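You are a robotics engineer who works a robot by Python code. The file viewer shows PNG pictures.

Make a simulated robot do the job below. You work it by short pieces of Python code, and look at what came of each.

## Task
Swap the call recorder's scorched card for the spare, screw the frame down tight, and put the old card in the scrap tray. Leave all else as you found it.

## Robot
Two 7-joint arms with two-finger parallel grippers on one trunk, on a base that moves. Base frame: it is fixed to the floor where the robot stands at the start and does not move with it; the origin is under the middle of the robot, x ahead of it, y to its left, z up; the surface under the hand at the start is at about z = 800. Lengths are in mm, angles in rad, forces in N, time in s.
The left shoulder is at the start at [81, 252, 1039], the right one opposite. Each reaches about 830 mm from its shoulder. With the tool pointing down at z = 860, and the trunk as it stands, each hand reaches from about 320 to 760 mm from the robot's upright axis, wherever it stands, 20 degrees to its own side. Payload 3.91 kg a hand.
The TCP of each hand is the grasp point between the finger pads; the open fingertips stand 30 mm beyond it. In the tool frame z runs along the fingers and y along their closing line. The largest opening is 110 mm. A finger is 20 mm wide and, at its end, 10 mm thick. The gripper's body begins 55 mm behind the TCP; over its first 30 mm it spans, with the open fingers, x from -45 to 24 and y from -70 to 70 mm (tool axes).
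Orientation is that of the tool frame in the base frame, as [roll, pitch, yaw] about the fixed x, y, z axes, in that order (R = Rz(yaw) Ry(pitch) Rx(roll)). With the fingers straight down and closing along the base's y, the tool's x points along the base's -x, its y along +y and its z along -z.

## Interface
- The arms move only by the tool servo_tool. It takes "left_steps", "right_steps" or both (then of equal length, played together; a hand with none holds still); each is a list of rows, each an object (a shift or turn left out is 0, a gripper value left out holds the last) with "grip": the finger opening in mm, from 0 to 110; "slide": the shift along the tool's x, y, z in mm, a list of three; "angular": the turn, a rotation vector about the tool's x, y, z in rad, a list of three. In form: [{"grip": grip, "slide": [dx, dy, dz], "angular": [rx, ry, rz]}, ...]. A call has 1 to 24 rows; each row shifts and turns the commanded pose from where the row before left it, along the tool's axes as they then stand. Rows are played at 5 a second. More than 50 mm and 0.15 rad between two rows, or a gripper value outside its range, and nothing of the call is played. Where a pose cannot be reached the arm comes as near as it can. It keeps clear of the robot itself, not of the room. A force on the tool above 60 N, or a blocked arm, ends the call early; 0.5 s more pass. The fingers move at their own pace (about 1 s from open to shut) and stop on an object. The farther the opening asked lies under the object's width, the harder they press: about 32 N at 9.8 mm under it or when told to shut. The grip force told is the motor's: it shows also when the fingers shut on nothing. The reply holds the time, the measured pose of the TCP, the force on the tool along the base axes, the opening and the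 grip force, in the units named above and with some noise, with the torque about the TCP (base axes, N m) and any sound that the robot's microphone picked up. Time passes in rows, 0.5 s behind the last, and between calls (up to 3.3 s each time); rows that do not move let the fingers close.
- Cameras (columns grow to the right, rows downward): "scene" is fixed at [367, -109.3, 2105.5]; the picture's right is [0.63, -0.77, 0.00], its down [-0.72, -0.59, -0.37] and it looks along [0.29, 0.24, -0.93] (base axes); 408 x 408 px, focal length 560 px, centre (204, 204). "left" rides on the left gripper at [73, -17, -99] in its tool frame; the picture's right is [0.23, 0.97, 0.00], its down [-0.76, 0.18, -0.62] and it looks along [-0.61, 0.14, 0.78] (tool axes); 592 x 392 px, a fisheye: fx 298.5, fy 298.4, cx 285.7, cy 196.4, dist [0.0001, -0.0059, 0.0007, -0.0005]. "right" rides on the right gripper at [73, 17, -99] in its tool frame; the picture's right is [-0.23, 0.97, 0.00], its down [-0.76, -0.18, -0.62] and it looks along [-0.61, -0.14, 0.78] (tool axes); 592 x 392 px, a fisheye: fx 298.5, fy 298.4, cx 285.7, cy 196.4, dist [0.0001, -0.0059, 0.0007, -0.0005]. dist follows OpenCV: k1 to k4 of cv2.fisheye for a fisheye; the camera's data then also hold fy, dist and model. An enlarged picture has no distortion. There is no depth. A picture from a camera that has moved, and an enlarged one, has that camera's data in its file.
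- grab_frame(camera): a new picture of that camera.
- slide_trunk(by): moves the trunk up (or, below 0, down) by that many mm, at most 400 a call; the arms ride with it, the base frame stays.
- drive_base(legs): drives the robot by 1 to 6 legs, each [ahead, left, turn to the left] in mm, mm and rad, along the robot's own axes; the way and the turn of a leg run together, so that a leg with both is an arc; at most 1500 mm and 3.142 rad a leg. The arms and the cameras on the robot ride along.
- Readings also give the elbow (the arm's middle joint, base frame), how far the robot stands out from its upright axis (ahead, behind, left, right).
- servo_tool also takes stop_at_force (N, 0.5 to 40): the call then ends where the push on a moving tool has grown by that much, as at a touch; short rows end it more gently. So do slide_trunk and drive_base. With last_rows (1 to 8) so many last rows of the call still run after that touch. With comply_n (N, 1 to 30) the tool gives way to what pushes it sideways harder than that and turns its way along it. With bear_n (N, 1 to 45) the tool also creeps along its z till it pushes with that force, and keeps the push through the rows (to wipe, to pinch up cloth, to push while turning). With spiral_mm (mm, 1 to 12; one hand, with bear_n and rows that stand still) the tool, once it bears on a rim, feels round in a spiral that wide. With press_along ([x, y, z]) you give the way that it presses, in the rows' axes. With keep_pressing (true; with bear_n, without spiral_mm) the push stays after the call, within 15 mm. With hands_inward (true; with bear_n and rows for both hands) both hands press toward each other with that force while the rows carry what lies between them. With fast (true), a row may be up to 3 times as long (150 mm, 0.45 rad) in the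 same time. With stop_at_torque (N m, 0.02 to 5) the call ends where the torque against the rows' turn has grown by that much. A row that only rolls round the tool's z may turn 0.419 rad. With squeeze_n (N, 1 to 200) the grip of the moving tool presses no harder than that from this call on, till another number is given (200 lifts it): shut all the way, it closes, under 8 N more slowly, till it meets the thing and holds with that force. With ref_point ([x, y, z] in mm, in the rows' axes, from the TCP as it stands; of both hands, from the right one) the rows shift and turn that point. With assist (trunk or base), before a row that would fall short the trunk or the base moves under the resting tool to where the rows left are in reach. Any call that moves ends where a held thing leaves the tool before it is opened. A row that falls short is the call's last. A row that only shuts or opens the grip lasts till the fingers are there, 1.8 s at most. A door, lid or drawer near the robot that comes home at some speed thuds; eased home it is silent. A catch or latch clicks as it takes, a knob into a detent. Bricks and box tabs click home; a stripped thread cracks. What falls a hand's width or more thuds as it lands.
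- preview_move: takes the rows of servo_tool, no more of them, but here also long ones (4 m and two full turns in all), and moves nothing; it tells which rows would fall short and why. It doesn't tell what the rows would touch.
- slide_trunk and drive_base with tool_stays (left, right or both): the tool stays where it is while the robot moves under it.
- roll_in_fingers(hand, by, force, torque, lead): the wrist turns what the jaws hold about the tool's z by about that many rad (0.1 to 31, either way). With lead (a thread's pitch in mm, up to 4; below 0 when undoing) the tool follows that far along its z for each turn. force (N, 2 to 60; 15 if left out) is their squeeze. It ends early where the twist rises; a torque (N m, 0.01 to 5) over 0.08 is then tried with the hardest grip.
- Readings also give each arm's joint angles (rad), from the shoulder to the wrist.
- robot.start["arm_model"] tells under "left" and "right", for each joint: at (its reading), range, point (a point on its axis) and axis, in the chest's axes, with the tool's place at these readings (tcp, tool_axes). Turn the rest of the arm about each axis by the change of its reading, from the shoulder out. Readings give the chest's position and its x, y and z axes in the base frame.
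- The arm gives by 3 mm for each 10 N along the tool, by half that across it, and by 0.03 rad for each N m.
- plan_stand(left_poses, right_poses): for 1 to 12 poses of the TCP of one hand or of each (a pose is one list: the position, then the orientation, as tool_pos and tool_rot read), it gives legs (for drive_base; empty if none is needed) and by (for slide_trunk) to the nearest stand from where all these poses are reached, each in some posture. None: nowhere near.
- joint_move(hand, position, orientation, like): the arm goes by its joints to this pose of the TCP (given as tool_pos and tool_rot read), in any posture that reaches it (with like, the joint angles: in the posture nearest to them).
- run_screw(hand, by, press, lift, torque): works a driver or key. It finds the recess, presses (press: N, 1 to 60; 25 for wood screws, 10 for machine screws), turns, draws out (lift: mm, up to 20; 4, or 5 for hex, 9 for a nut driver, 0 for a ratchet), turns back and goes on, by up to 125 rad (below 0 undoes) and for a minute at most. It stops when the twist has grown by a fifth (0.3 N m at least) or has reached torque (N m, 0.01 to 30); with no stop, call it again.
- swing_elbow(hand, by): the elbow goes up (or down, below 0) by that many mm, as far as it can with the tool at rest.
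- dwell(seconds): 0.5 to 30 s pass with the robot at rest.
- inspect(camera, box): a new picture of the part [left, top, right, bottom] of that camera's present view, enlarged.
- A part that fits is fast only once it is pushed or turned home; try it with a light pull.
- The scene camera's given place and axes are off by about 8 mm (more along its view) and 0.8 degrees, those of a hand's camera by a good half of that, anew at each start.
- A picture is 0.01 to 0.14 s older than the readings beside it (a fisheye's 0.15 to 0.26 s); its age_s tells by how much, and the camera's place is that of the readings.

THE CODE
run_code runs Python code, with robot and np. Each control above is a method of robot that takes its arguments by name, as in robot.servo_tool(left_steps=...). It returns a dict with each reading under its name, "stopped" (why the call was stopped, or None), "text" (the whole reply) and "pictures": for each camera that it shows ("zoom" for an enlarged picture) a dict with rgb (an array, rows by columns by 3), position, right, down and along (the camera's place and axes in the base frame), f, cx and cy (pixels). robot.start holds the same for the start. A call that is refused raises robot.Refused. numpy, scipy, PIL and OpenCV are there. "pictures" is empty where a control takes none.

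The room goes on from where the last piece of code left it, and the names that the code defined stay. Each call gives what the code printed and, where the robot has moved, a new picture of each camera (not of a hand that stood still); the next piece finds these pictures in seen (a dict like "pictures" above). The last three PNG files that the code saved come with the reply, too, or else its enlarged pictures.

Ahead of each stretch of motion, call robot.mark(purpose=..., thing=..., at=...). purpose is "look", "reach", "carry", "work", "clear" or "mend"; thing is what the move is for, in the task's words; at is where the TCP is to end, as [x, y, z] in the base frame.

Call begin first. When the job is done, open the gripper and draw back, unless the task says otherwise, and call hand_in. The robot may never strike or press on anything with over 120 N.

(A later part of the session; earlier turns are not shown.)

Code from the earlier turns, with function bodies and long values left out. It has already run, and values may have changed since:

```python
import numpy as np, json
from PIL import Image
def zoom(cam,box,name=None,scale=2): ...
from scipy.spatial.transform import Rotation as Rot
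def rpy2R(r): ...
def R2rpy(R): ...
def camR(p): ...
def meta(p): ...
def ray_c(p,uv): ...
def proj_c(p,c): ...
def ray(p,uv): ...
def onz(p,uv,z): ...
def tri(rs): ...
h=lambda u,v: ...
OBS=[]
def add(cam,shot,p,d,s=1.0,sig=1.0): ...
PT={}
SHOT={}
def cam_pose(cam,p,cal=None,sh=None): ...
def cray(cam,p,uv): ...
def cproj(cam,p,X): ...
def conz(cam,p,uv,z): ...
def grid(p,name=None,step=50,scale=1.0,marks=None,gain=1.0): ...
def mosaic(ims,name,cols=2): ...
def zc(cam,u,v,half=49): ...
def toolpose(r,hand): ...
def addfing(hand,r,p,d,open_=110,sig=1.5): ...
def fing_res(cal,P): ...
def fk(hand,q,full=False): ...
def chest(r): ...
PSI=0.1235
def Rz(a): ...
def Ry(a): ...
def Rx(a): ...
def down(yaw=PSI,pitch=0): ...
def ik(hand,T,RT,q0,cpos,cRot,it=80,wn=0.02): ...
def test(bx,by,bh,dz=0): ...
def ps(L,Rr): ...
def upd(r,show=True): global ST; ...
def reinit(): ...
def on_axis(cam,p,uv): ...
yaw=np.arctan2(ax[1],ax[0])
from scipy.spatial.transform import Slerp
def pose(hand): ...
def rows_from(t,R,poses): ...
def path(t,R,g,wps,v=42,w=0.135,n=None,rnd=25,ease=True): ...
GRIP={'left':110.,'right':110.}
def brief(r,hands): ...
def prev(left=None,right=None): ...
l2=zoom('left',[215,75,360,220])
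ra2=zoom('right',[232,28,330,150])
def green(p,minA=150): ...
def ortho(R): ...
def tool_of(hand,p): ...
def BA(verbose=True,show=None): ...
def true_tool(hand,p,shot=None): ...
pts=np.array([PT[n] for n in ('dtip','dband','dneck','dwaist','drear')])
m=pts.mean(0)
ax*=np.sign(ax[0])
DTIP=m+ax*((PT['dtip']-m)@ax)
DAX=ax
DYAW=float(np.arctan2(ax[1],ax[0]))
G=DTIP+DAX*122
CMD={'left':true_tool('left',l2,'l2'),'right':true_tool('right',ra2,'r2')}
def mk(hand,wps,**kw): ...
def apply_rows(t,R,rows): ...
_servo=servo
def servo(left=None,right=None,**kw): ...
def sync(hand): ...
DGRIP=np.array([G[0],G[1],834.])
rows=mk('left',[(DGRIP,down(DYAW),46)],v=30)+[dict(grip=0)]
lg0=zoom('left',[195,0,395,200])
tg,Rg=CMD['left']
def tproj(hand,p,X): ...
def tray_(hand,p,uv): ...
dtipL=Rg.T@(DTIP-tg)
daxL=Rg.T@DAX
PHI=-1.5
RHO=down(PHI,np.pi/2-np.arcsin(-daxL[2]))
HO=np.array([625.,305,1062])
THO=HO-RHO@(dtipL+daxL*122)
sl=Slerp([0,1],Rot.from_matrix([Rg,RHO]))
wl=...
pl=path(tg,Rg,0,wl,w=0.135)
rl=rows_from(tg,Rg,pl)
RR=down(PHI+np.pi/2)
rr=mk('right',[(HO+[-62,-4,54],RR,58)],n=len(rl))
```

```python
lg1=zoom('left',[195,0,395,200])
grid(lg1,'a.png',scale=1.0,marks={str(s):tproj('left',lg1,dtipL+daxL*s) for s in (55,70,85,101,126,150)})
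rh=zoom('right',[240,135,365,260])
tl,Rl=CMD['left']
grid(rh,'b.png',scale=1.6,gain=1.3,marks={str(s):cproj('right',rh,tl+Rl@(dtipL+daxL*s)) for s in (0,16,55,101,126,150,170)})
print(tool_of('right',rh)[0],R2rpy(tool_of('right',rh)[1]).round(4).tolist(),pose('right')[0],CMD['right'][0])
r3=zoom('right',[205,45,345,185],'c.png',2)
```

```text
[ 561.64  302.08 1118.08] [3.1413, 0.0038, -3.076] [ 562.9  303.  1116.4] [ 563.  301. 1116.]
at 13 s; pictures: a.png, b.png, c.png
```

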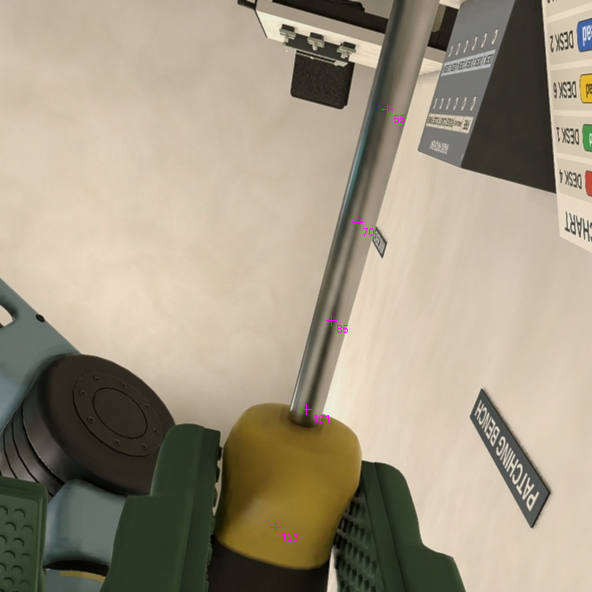

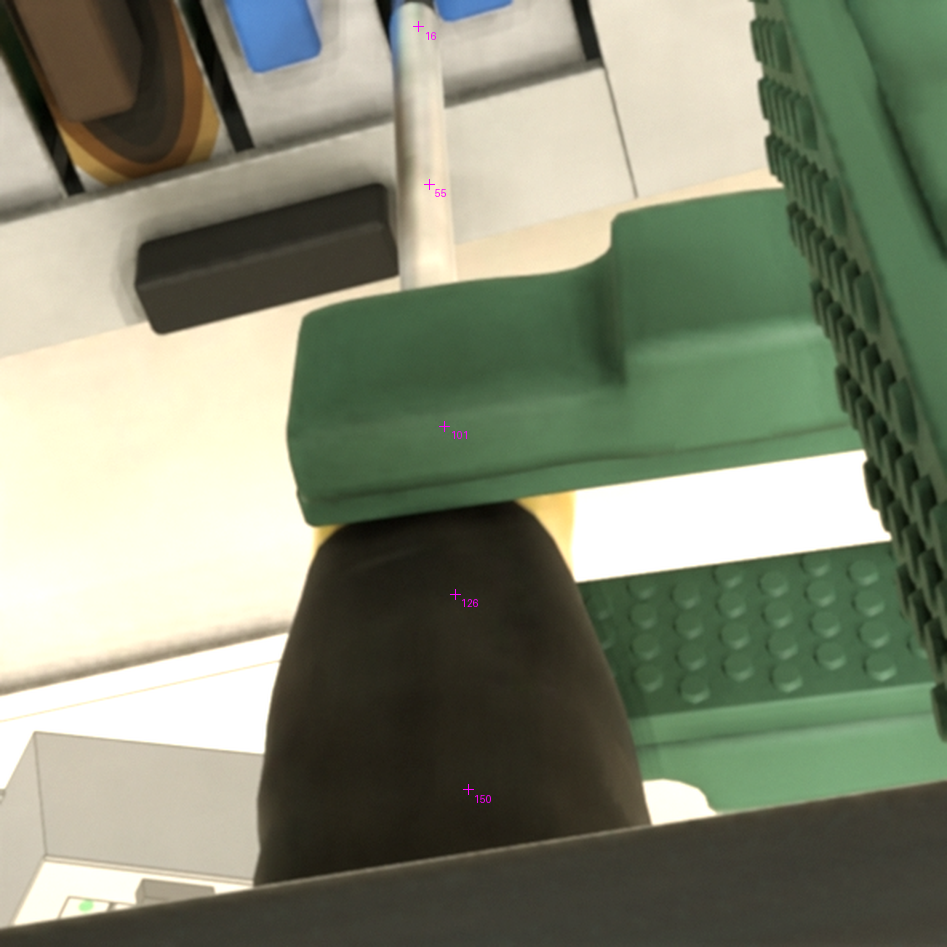

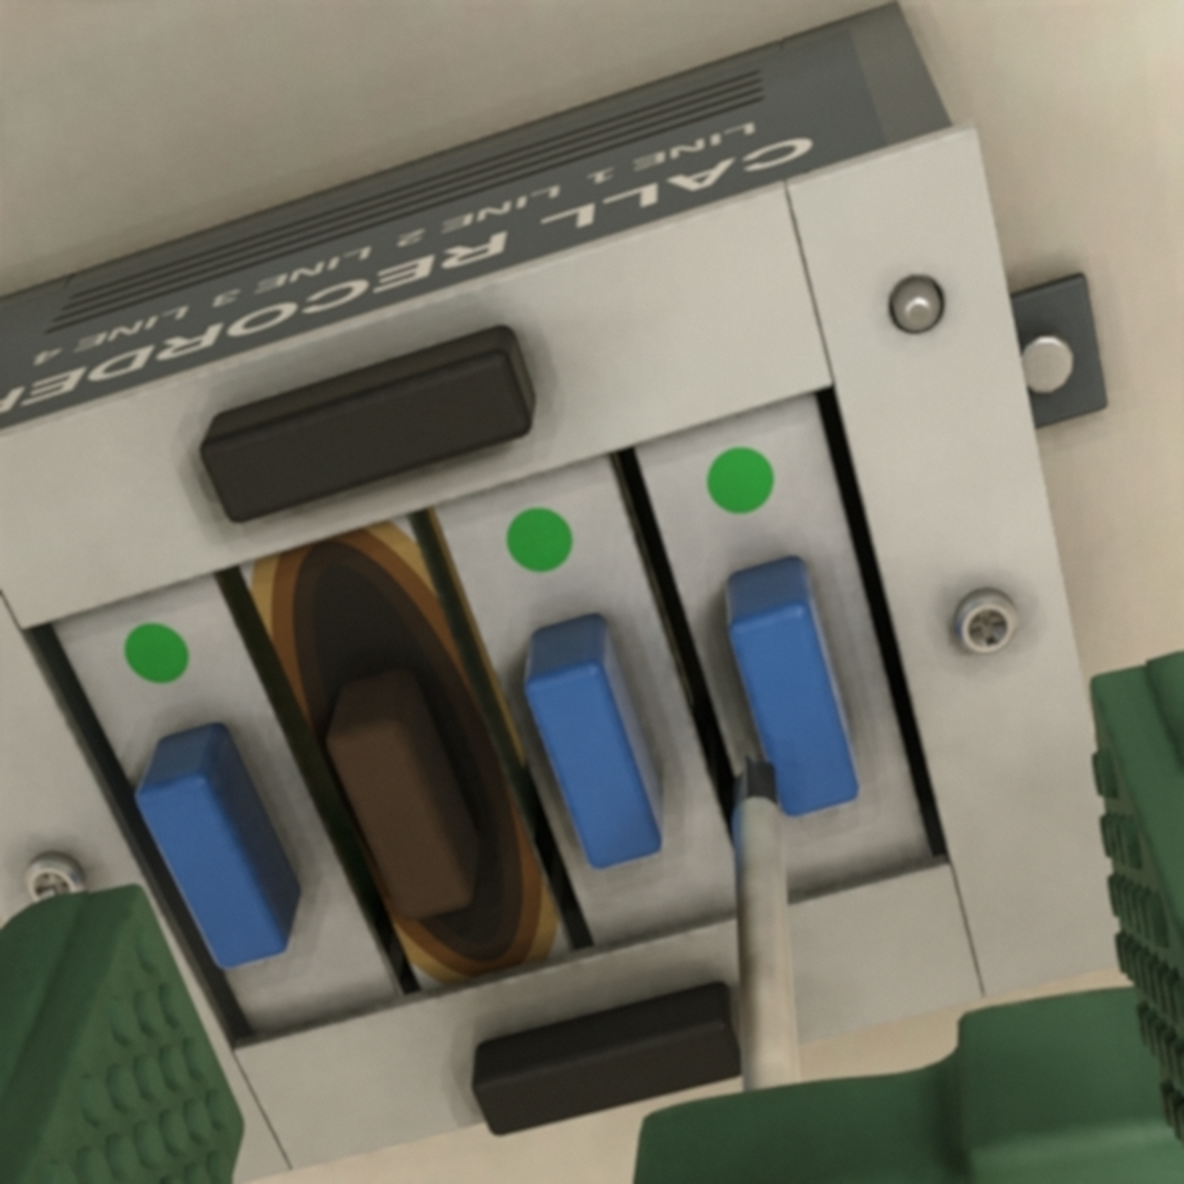

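```python
add('right','r3',r3,dict(NL=(976,131),wNL=(832,385),wFL=(947,864),wNR=(21,629),wFR=(235,1049),dot1=(740,480),dot2=(539,539),dot4=(156,653),sL=(987,627),holeNL=(917,303),seamNL=(786,183),seamFL=(984,996),seamFR=(290,1168),tabL=(1046,365),k1=(794,711),k2=(594,767),k4=(212,874),k3=(400,822),hN=(368,436)),2,1.0)
BA(show=['sL','sR','NL','FR','k3','hN','ksp','yL','yR','ybL','tabL']); print(SHOT['r3'])
tr,Rr=true_tool('right',r3,'r3'); print(tr,R2rpy(Rr).round(4).tolist())
tl2,Rl2=tool_of('left',lg1); print(tl2,pose('left')[0],tl)
tlm=(tl2+pose('left')[0]+tl)/3
def inplane(p,uv,shot):
    o,R=cam_pose('right',p,sh=SHOT[shot]); d=R@ray_c(p,uv); n=Rl[:,1]; return o+d*((tlm-o)@n)/(d@n)
pp=[inplane(r3,h(752,757),'r3'),inplane(rh,np.array([419,60])/1.6,'r3'),inplane(rh,np.array([428,270])/1.6,'r3'),inplane(rh,np.array([449,660])/1.6,'r3'),inplane(rh,np.array([453,815])/1.6,'r3')]
for p in pp: print(p)
```

```text
cost 80.4 n 170
scene [ 1.7  -4.97  9.86 15.28 -4.71 11.01] +- [2.84 2.76 2.15 2.25 2.29 1.71]
left [-2.04 -1.65  1.24  2.47 -5.36  4.48] +- [0.34 0.41 0.38 2.43 1.87 1.6 ]
right [ 2.74  0.54  4.96 -1.1   1.21  2.92] +- [0.35 0.35 0.39 2.12 1.89 1.48]
sL [625.43 338.92 906.47] [0.6  0.49 0.82]
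sR [643.21 192.28 906.49] [0.67 0.56 0.84]
NL [561.02 343.19 902.35] [0.53 0.46 0.76]
FR [707.57 188.29 902.43] [0.82 0.63 0.77]
k3 [636.09 250.63 916.97] [0.7  0.55 0.93]
hN [581.9  259.75 914.33] [0.66 0.51 1.48]
ksp [678.44  68.39 904.63] [0.99 0.79 1.38]
yL [537.19  70.88 806.52] [0.77 0.7  1.06]
yR [541.61  35.17 806.53] [0.8  0.75 1.06]
ybL [533.59  99.55 802.84] [0.75 0.67 1.08]
tabL [623.12 360.97 804.69] [0.83 0.59 1.25]
outl right r0 spNR [0.19 3.56]
[-0.28 -0.21  0.69  0.13  0.06  0.17]
[ 561.85  301.77 1117.4 ] [3.1411, 0.0038, -3.0761]
[ 624.31  325.77 1062.86] [ 623.6  325.7 1064.5] [ 623.51  326.01 1063.43]
[625.35 304.1  936.18]
[625.32 304.53 963.97]
[ 625.35  304.01 1011.81]
[ 625.37  303.74 1073.51]
[ 625.41  303.3  1091.62]
at 13 s; pictures: none, as the robot has not moved
```

```python
CMD['right']=((tr*2+pose('right')[0])/3,ortho(Rr+pose('right')[1]))
RGRIP=np.array([625.4,303.4,1112.])
robot.mark(purpose='reach',thing='screwdriver',at=[float(x) for x in RGRIP])
rows=mk('right',[(RGRIP,RR,46)],v=28)+[dict(grip=0)]
r=servo(right=rows); brief(r,['left'])
```

```text
t=14.6 stopped=None
 right pos [626.5, 304.2, 1112.8] rot [3.141, -0.002, -3.071] F [0.8, 0.5, 0.1] M [-0.01, 0.05, 0.0] w 29.1 gf 32.3 q [2.623, -0.086, -1.339, 1.187, -1.189, 1.899, -1.756] el [565.2, 20.3, 1193.8]
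  | right joints allow a turn about the tool's z of: [4.887, -1.222]
  chest [245.2, 195.0, 1050.1]
  right meas-cmd [1.1 0.8 0.8] [ 0.4  2.  -0.2]
t=14.6 stopped=None
 left pos [623.6, 325.6, 1064.4] rot [3.138, 1.503, 1.638] F [0.5, 0.0, -0.4] M [0.04, 0.03, 0.0] w 26.6 gf 32.4 q [1.745, 1.021, -0.948, 2.1, 2.519, -0.684, -0.922] el [412.9, 732.0, 976.8]
  | right joints allow a turn about the tool's z of: [4.887, -1.222]
  chest [245.2, 195.0, 1050.1]
at 15 s; pictures: scene, right
```

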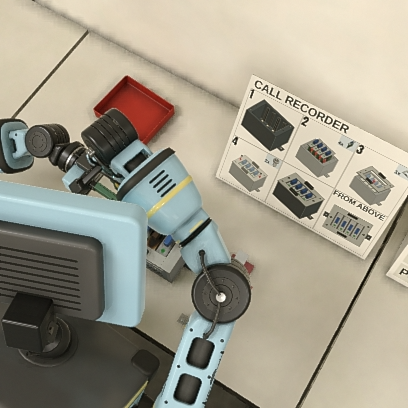

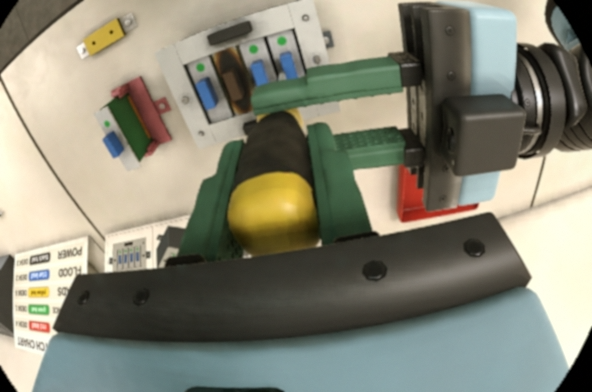

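```python
tl,Rl=CMD['left']; HO_L=(tl.copy(),Rl.copy()); HO_R=(CMD['right'][0].copy(),CMD['right'][1].copy())
LWAIT=(np.array([610,500,1020.]),down(PSI-np.pi/2,0.42))
pl=[(tl,Rl,48.)]+path(tl,Rl,48,[(tl-Rl[:,2]*55,None,56),(LWAIT[0],LWAIT[1],64)])
rl=rows_from(tl,Rl,pl); n=len(rl); print(n)
tgt=np.array([PT['sL'][0],PT['sL'][1],PT['sL'][2]+172+14])
rr=[{} for _ in range(n-6)]; rr=[dict(slide=[0,0,0]) for _ in rr]+mk('right',[(tgt,RR,None)],n=6)
robot.mark(purpose='carry',thing='screwdriver to the left frame screw',at=[float(x) for x in tgt])
r=servo(left=rl,right=rr)
```

```text
12
t=18.9 stopped=None
 left pos [610.4, 499.4, 1020.7] rot [3.136, 0.421, 1.695] F [-0.3, -0.3, -0.1] M [-0.02, -0.04, 0.0] w 63.6 gf 0.0 q [2.089, 1.131, -0.981, 1.96, 2.004, -1.716, -0.564] el [391.0, 743.7, 1041.7]
 right pos [627.5, 340.1, 1092.4] rot [-3.14, -0.002, -3.071] F [0.5, -0.8, 0.6] M [-0.01, 0.01, 0.04] w 29.1 gf 32.1 q [2.707, -0.178, -1.522, 1.08, -1.063, 1.77, -1.824] el [549.6, 52.0, 1204.9]
  | left joints allow a turn about the tool's z of: [2.443, -3.665]
  | right joints allow a turn about the tool's z of: [1.745, -0.873]
  chest [246.2, 194.5, 1048.0]
  left meas-cmd [ 0.4 -0.6  0.7] [-0.4 -5.2  3. ]
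  right meas-cmd [ 2.07  1.18 -0.07] [-1.7  1.9 -0.2]
at 19 s; pictures: scene, right, left
```

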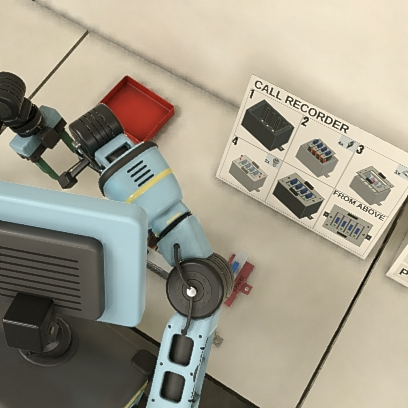

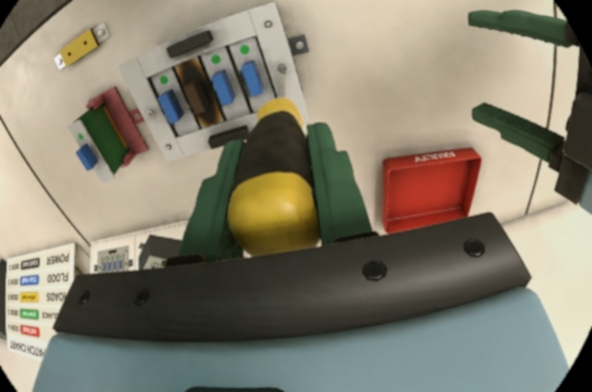

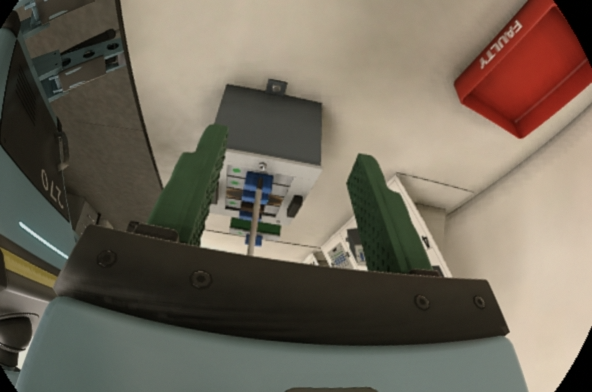

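```python
l4=zoom('left',[215,140,315,240],'a.png',2)
r4=zoom('right',[215,0,325,110],'b.png',2)
l4t=zoom('left',[445,0,592,147],'c.png',1)
```

```text
at 19 s; pictures: a.png, b.png, c.png
```

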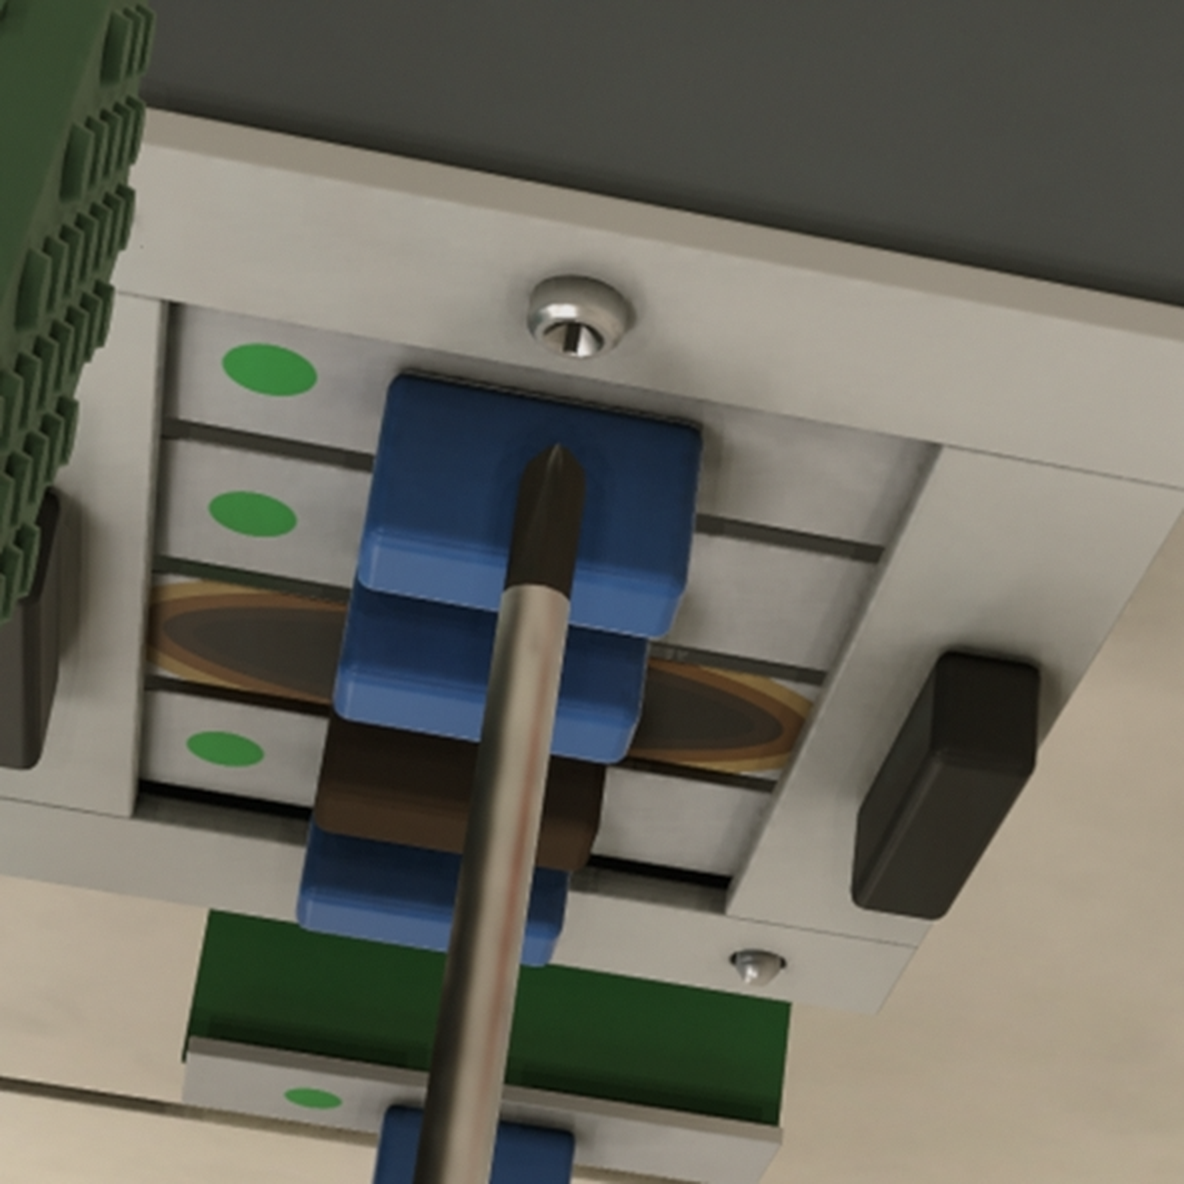

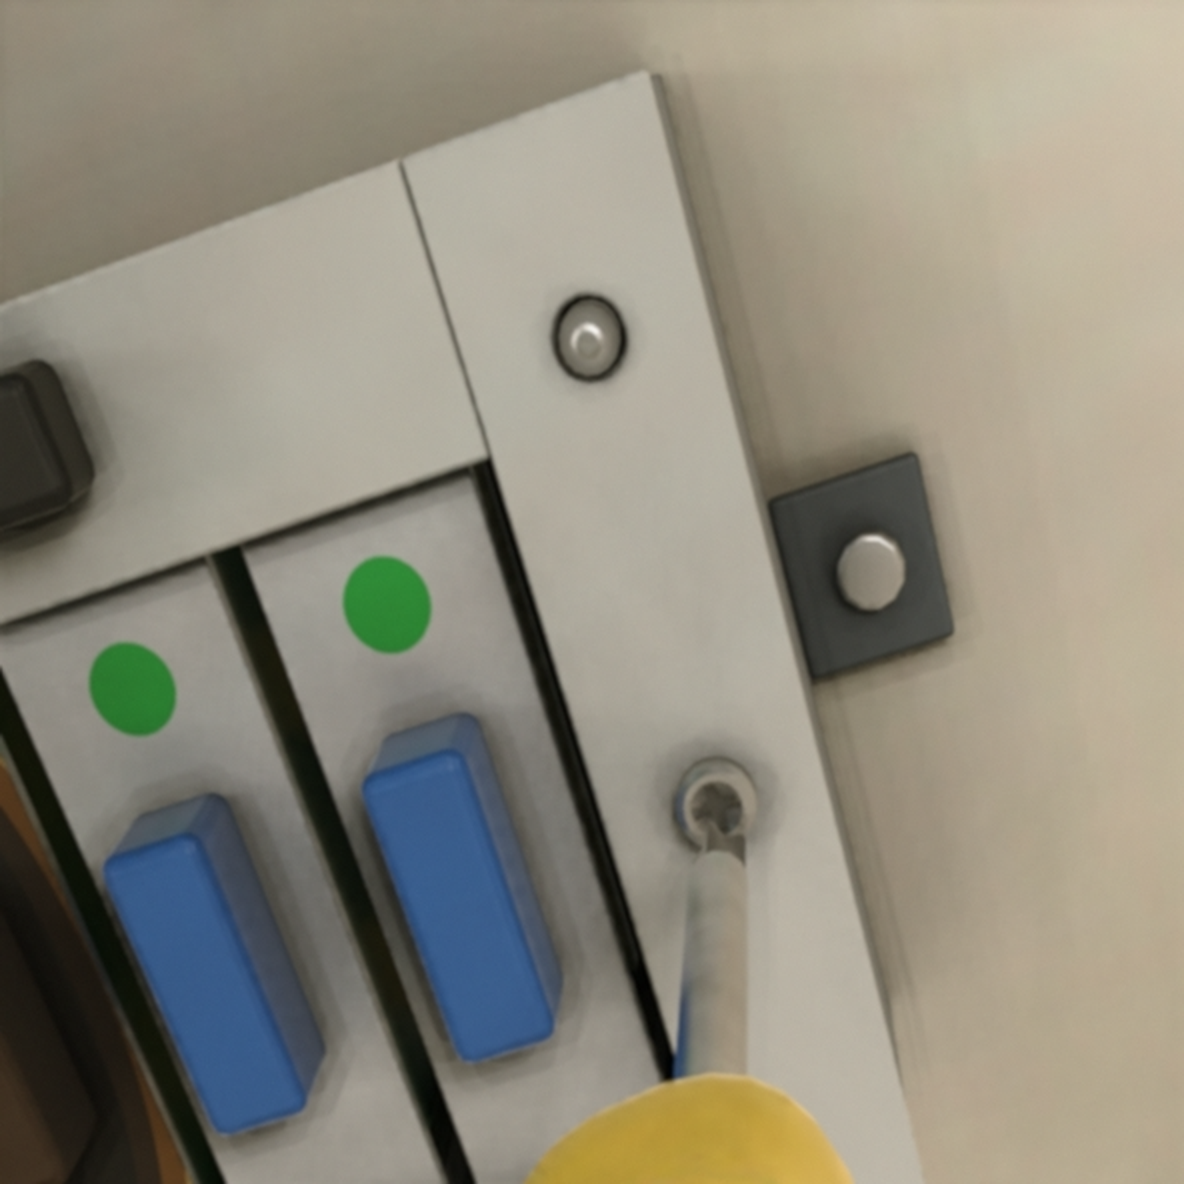

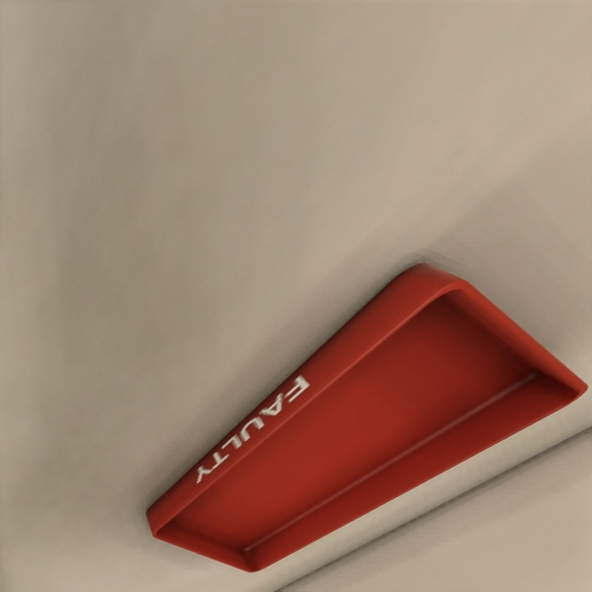

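```python
add('left','l4',l4,dict(sL=(574,338),dot1=(270,370),dot2=(253,513),dot4=(225,749),wNL=(161,300),wFL=(945,445),wNR=(133,816),wFR=(726,915),holeFR=(757,964),FR=(876,1014),spdot=(313,1098),k1=(521,588),k2=(484,715)),2,1.2)
add('right','r4',r4,dict(NL=(648,73),wNL=(489,458),seamNL=(401,161),holeNL=(589,337),dot1=(387,605),dot2=(133,689),sL=(715,806),tabL=(870,572),k1=(460,910),k2=(207,988)),2,1.0)
BA(show=['sL','sR','NL','FR','k3','hN','ksp','yL','yR','ybL','tabL']); print(SHOT['l4'],SHOT['r4'])
def sray(cam,p,uv,shot):
    o,R=cam_pose(cam,p,sh=SHOT[shot]); return o,R@ray_c(p,uv)
def sproj(cam,p,X,shot):
    o,R=cam_pose(cam,p,sh=SHOT[shot]); return proj_c(p,R.T@(X-o))
def plane(cam,p,uv1,uv2,shot):
    o,d1=sray(cam,p,uv1,shot); _,d2=sray(cam,p,uv2,shot); n=np.cross(d1,d2); return o,n/np.linalg.norm(n)
oL,nL=plane('left',l4,h(537,595),h(453,1180),'l4'); oR,nR=plane('right',r4,h(720,870),h(710,1070),'r4')
u=np.cross(nL,nR); u*=np.sign(u[2])/np.linalg.norm(u); print('axis',u.round(4))
o,d=sray('left',l4,h(558,444),'l4'); tip=o+d*((oR-o)@nR)/(d@nR); print('tip',tip,'screw',PT['sL'],tip-PT['sL'])
print(sproj('right',r4,tip,'r4')*2)
tr,Rr=true_tool('right',r4,'r4'); print('tool',tr,R2rpy(Rr).round(4).tolist(),'tip in tool',Rr.T@(tip-tr),'axis in tool',(Rr.T@-u).round(4).tolist())
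print(CMD['right'][0])
```

```text
cost 88.3 n 193
scene [ 1.48 -5.19  9.46 15.29 -4.31 11.13] +- [2.74 2.68 1.95 2.16 2.18 1.57]
left [-1.97 -1.86  1.28  1.16 -5.88  4.34] +- [0.32 0.31 0.36 1.63 1.66 1.49]
right [ 2.77  0.56  4.9  -1.19  0.91  3.11] +- [0.32 0.33 0.38 1.93 1.72 1.37]
sL [625.75 338.94 906.42] [0.45 0.41 0.61]
sR [643.55 192.25 906.44] [0.55 0.51 0.64]
NL [561.37 343.3  902.21] [0.42 0.39 0.61]
FR [707.98 188.27 902.27] [0.64 0.57 0.62]
k3 [636.33 250.67 917.21] [0.56 0.5  0.63]
hN [582.24 259.76 914.25] [0.58 0.47 1.41]
ksp [678.78  68.29 904.55] [0.9  0.74 1.31]
yL [537.49  70.8  806.36] [0.68 0.63 0.91]
yR [541.9   35.08 806.37] [0.72 0.68 0.91]
ybL [533.89  99.49 802.68] [0.66 0.61 0.93]
tabL [623.41 360.98 804.74] [0.64 0.5  1.03]
outl right r0 spNR [0.21 3.57]
[-0.37 -0.28 -0.17 -0.24 -0.66 -0.08] [-0.48 -0.17 -0.6   0.35 -0.47  0.13]
axis [ 0.   -0.01  1.  ]
tip [625.56 339.79 918.46] screw [625.75 338.94 906.42] [-0.19  0.86 12.04]
[721.82 833.62]
tool [ 626.75  338.84 1092.22] [3.1407, -0.0031, -3.0701] tip in tool [  0.59   0.88 173.76] axis in tool [0.0006, 0.009, 1.0]
[ 625.43  338.92 1092.47]
at 19 s; pictures: none, as the robot has not moved
```

```python
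TIPR=Rr.T@(tip-tr); CMD['right']=(tr,CMD['right'][1])
tgt=tr+(PT['sL']+[0,0,6]-tip)
robot.mark(purpose='work',thing='left frame screw',at=[float(x) for x in tgt-[0,0,8]])
r=servo(right=mk('right',[(tgt,None,None)],n=1))
r=upd(robot.run_screw(hand='right',by=-19,press=12,lift=4))
```

```text
t=19.6 stopped=None
 right pos [626.9, 338.4, 1085.6] rot [3.141, -0.002, -3.071] F [-0.4, -0.5, 0.0] M [-0.01, -0.01, -0.04] w 29.1 gf 31.9 q [2.697, -0.168, -1.525, 1.105, -1.066, 1.758, -1.813] el [549.4, 46.7, 1205.8]
  | right joints allow a turn about the tool's z of: [1.92, -1.222]
  chest [246.2, 194.5, 1048.0]
  right meas-cmd [-0.04  0.42 -0.58] [ 0.4  2.  -0.2]
time_s: 73.6
left_tool_pos: [610.4, 499.4, 1020.9]
left_tool_rot: [3.136, 0.421, 1.695]
left_wrist_force: [0.4, 0.9, 0.4]
left_torque: [0.01, 0.01, 0.01]
left_grip_width: 63.6
left_finger_force: 0.0
left_joint angles: [2.079, 1.134, -0.986, 1.963, 1.998, -1.707, -0.569]
left_elbow: [389.7, 747.5, 1046.9]
right_tool_pos: [626.4, 339.9, 1083.0]
right_tool_rot: [-3.135, 0.005, 2.198]
right_wrist_force: [0.5, -0.5, -0.9]
right_torque: [-0.01, -0.02, 0.01]
right_grip_width: 29.1
right_finger_force: 32.5
right_joint angles: [2.616, -0.182, -1.428, 1.105, -1.18, 1.822, -0.766]
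right_elbow: [561.2, 54.6, 1187.3]
trunk travel left (down, up): [-301.0, 214.0]
robot x, y, heading: [182.0, 190.3, 0.064]
stands out: [513.0, 315.0, 619.0, 316.0]
chest position: [246.3, 195.8, 1052.4]
chest axes: [[0.8326, 0.0551, -0.5512], [-0.0661, 0.9978, 0.0], [0.55, 0.0364, 0.8344]]
turned: -4.835
at 74 s; pictures: scene, right
```

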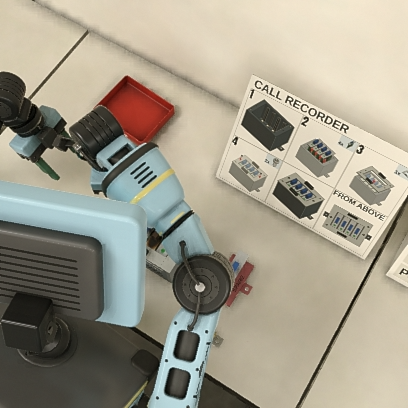

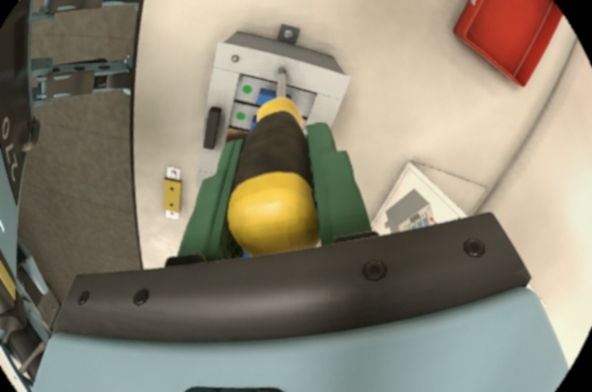

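```python
print({k:v for k,v in r.items() if k not in ('pictures','text') and not k.startswith(('left','right','chest'))})
l5=zoom('left',[215,140,315,240])
r5=zoom('right',[235,25,333,123],'b.png',2)
def crop(p,u,v,hw,s):
    a=Image.fromarray(p['rgb']).crop((int(u-hw),int(v-hw),int(u+hw),int(v+hw))); return a.resize((int(2*hw*s),int(2*hw*s)),Image.LANCZOS)
mosaic([crop(l4,288,175,70,4),crop(l5,288,175,70,4)],'a.png')
print(green(l4),green(l5))
```

```text
{'stopped': None, 'time_s': 73.6, 'trunk travel left (down, up)': [-301.0, 214.0], 'robot x, y, heading': [182.0, 190.3, 0.064], 'stands out': [513.0, 315.0, 619.0, 316.0], 'turned': -4.835}
[(array([134.89, 184.97]), np.int32(842)), (array([126.47, 257.08]), np.int32(652)), (array([112.63, 374.57]), np.int32(411))] [(array([136.8 , 181.25]), np.int32(861)), (array([128.08, 253.76]), np.int32(658)), (array([114.04, 371.85]), np.int32(415))]
at 74 s; pictures: b.png, a.png
```

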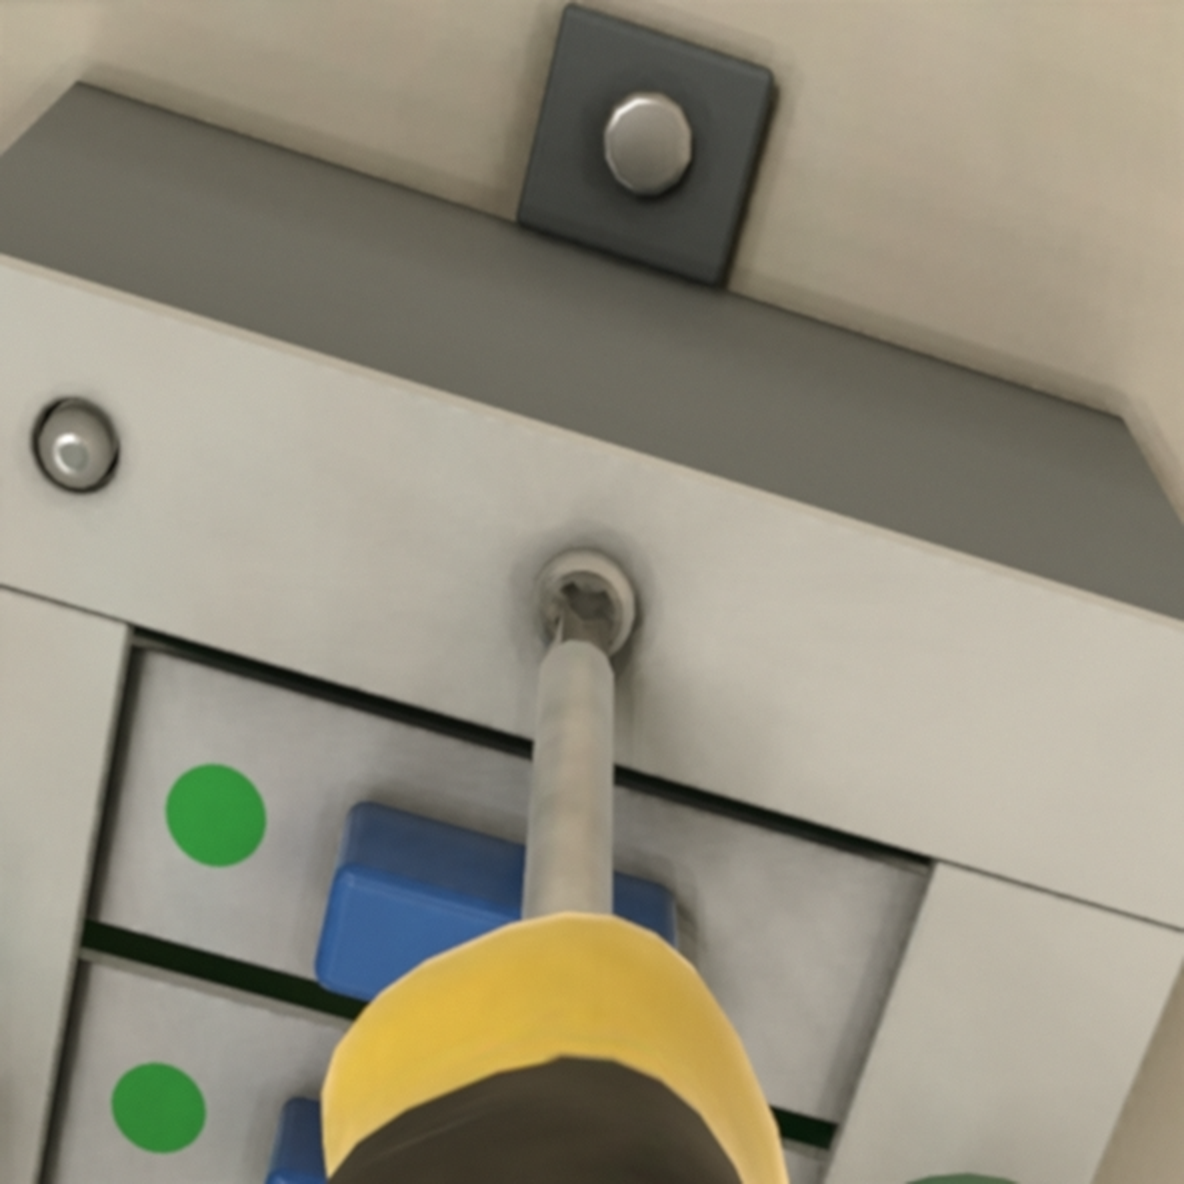

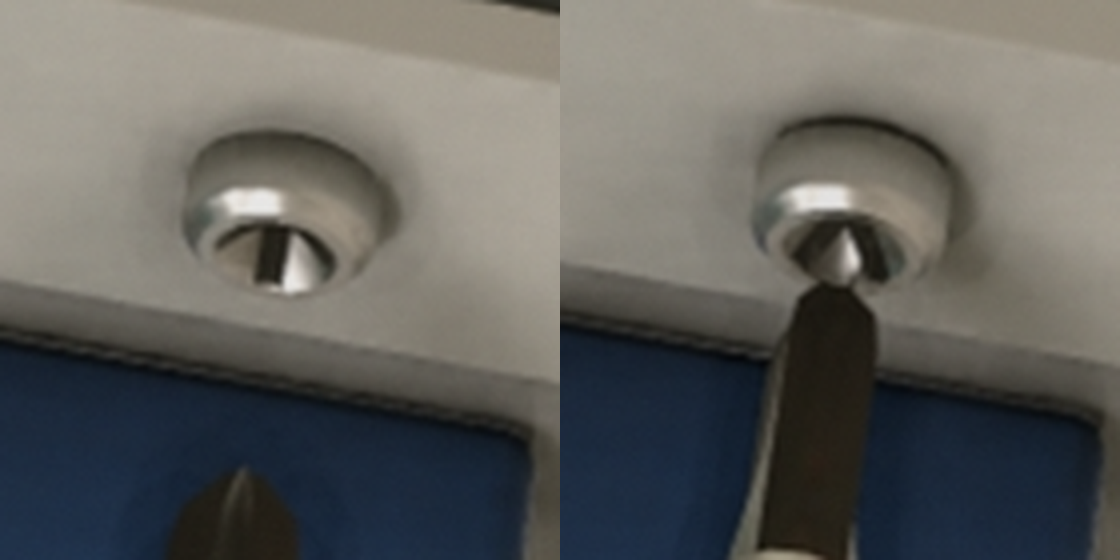

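```python
add('right','r5',r5,dict(wNL=(129,625),wFL=(934,859),holeNL=(76,445),dot1=(216,815),dot2=(159,1107),tabL=(648,142),FL=(1184,1184)),2,1.0); OBS.pop()
BA(False); tr,Rr=true_tool('right',r5,'r5'); print(tr,R2rpy(Rr),pose('right')[0])
axR=np.array([0.0006,0.009,1.0])
print([ (tproj('right',r5,TIPR-axR*s)*2).round() for s in (0,16,60)])
CMD['right']=((tr*2+pose('right')[0])/3,ortho(Rr+pose('right')[1]))
RS=down(-0.944)
tgt=PT['sR']+[0,0,7]-RS@TIPR; t0=CMD['right'][0]
robot.mark(purpose='carry',thing='screwdriver to the right frame screw',at=[float(x) for x in tgt])
rows=mk('right',[(t0+[0,0,26],RS,None),(np.array([tgt[0],tgt[1],t0[2]+26]),RS,None),(tgt,RS,None)],v=36,rnd=12)
t,R=CMD['right']
for row in rows: t,R=apply_rows(t,R,[row]); print((t+R@TIPR).round(1))
r=servo(right=rows)
r6=zoom('right',[235,25,333,123],'b.png',2)
```

```text
[ 626.24  339.86 1083.22] [-3.13  0.01  2.2 ] [ 626.4  339.9 1083. ]
[array([581., 616.]), array([578., 671.]), array([569., 855.])]
[626.6 339.6 928.1]
[629.6 314.8 935.4]
[633.3 282.4 935.4]
[637.1 249.9 935.4]
[640.8 217.5 935.4]
[643.6 192.9 927.5]
[643.7 192.2 913.5]
t=75.5 stopped=None
 right pos [645.0, 190.3, 1086.3] rot [3.137, -0.002, 2.2] F [0.3, -0.3, -0.4] M [0.03, 0.02, 0.03] w 29.1 gf 32.3 q [2.581, 0.271, -1.395, 1.552, -1.152, 1.848, -0.757] el [579.5, -95.5, 1181.6]
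  | right joints allow a turn about the tool's z of: [3.84, -2.269]
  chest [246.4, 196.4, 1051.2]
  right meas-cmd [ 1.72 -0.87 -0.98] [ 4.3 -2.5  2.4]
at 75 s; pictures: scene, right, b.png
```

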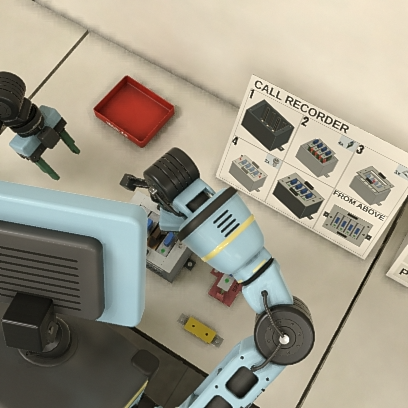

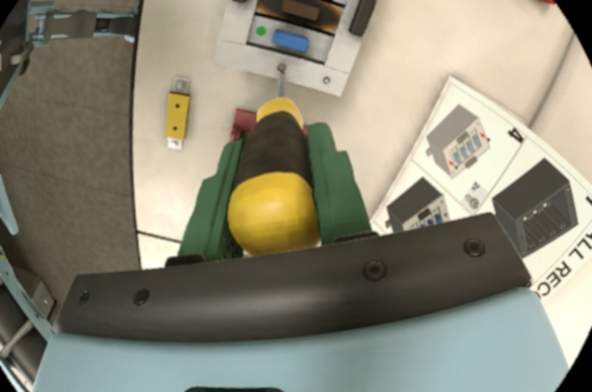

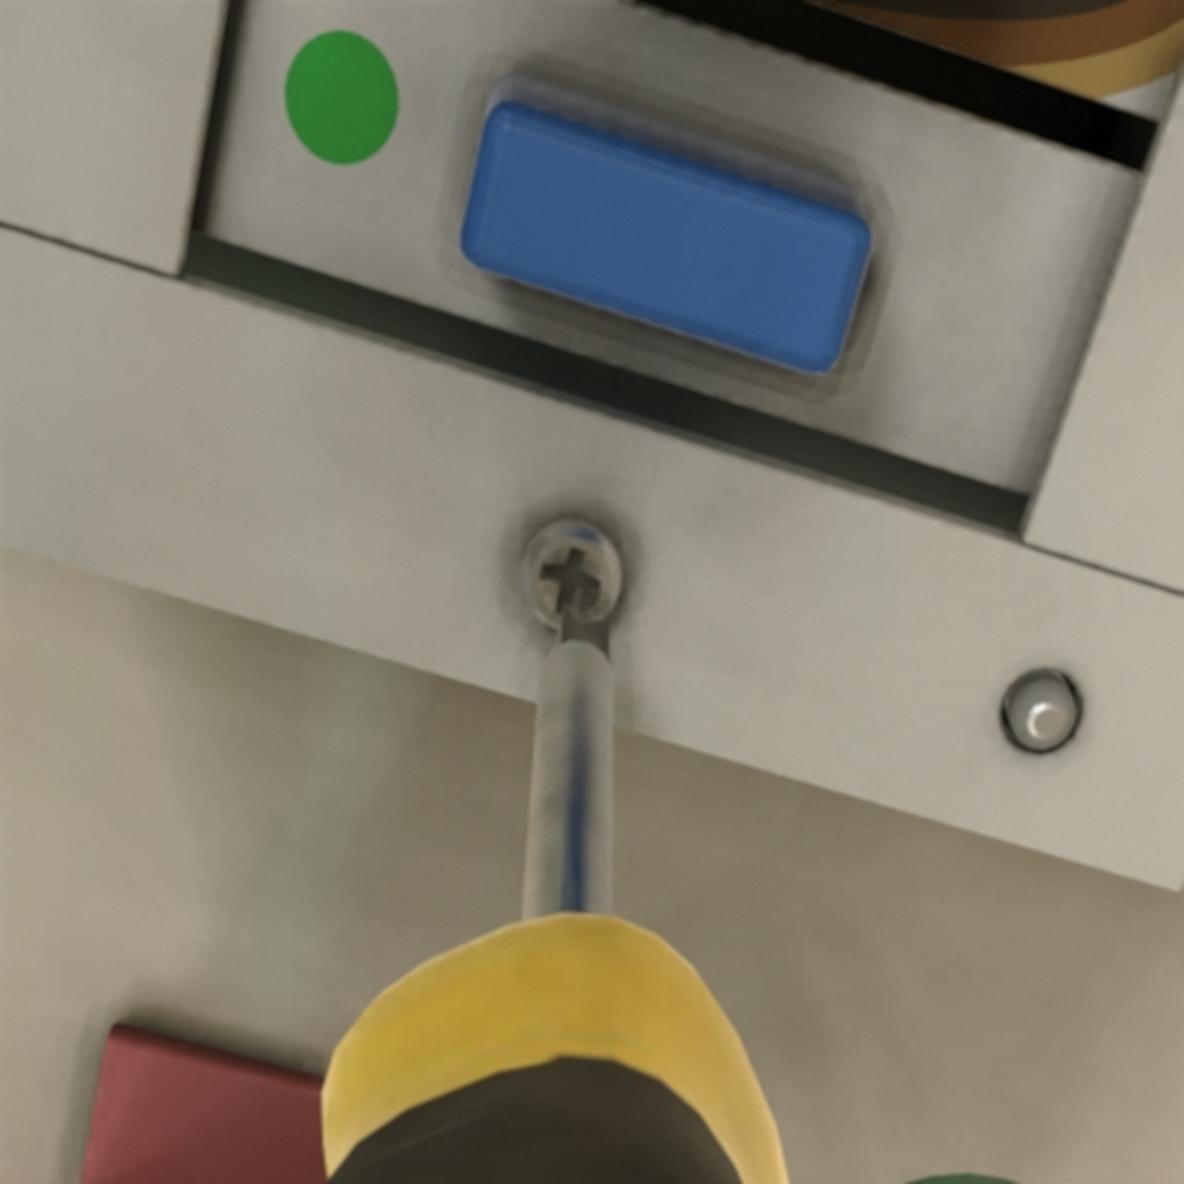

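```python
add('right','r6',r6,dict(wNR=(180,275),wFR=(1022,540),holeFR=(1042,711),dot4=(342,97),sR=(571,579),k4=(666,237),FR=(1179,889)),2,1.0)
BA(show=['sL','sR']); tr,Rr=true_tool('right',r6,'r6'); tip=tr+Rr@TIPR; print(tr,R2rpy(Rr).round(4).tolist(),tip-PT['sR'])
l6=zoom('left',[215,140,315,240]); grid(l6,'a.png',marks={'tip':cproj('left',l6,tip),'sR':cproj('left',l6,PT['sR'])},scale=1.5)
```

```text
cost 93.4 n 206
scene [ 1.51 -5.17  9.33 15.33 -4.21 11.15] +- [2.68 2.63 1.86 2.09 2.13 1.46]
left [-1.96 -1.87  1.28  1.09 -5.97  4.29] +- [0.31 0.3  0.36 1.6  1.61 1.45]
right [ 2.77  0.53  4.9  -1.34  0.74  2.99] +- [0.3  0.29 0.37 1.63 1.59 1.29]
sL [625.87 338.86 906.4 ] [0.38 0.37 0.57]
sR [643.69 192.23 906.39] [0.45 0.44 0.6 ]
outl right r0 spNR [0.19 3.57]
[ 644.43  190.03 1086.76] [3.139, -0.0005, 2.2014] [ 1.41 -0.87  6.61]
at 75 s; pictures: a.png
```

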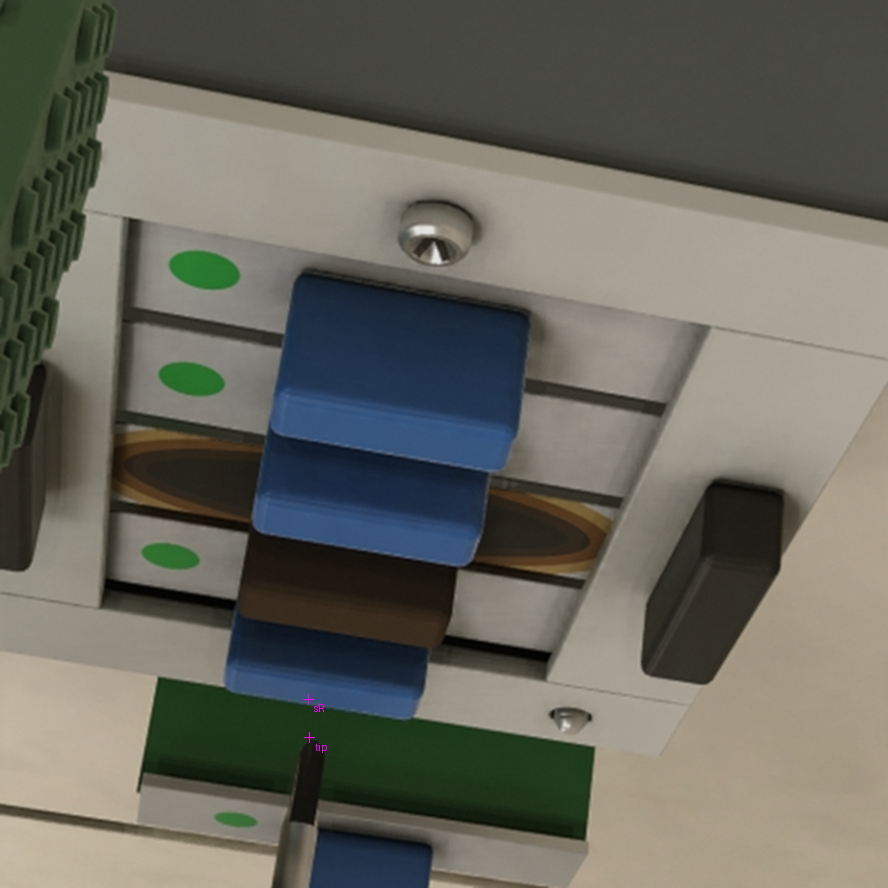

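```python
CMD['right']=(tr,CMD['right'][1]); tgt=tr+(PT['sR']+[0,0,4.5]-tip)
robot.mark(purpose='work',thing='right frame screw',at=[float(x) for x in tgt-[0,0,6]])
r=servo(right=mk('right',[(tgt,None,None)],n=1))
r=upd(robot.run_screw(hand='right',by=-4.7,press=12,lift=4))
r7=zoom('right',[235,25,333,123],'b.png',2)
```

```text
t=76.1 stopped=None
 right pos [642.6, 191.1, 1084.3] rot [3.139, -0.002, 2.2] F [0.6, 0.0, -0.3] M [0.02, 0.01, 0.0] w 29.1 gf 31.7 q [2.58, 0.269, -1.395, 1.557, -1.154, 1.843, -0.75] el [579.7, -97.8, 1179.8]
  | right joints allow a turn about the tool's z of: [3.84, -2.269]
  chest [246.3, 196.3, 1051.2]
  right meas-cmd [-0.42  0.2  -0.35] [ 3.1 -0.9  2.4]
time_s: 129.7
left_tool_pos: [610.5, 499.5, 1020.9]
left_tool_rot: [3.136, 0.421, 1.695]
left_wrist_force: [-0.4, -0.6, 0.3]
left_torque: [0.05, -0.05, -0.03]
left_grip_width: 63.6
left_finger_force: 0.0
left_joint angles: [2.084, 1.133, -0.984, 1.962, 2.0, -1.71, -0.567]
left_elbow: [392.1, 751.4, 1045.9]
right_tool_pos: [644.3, 191.2, 1078.8]
right_tool_rot: [3.14, 0.007, -2.572]
right_wrist_force: [0.4, 0.7, -1.5]
right_torque: [0.12, -0.01, 0.0]
right_grip_width: 29.1
right_finger_force: 32.4
right_joint angles: [2.381, 0.218, -1.147, 1.573, -1.33, 2.026, -2.19]
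right_elbow: [601.4, -80.3, 1125.6]
trunk travel left (down, up): [-301.0, 214.0]
robot x, y, heading: [182.0, 190.3, 0.064]
stands out: [509.0, 315.0, 619.0, 369.0]
chest position: [245.8, 195.3, 1051.2]
chest axes: [[0.8317, 0.055, -0.5524], [-0.0661, 0.9978, -0.0001], [0.5512, 0.0366, 0.8336]]
turned: -4.677
at 130 s; pictures: scene, right, b.png
```

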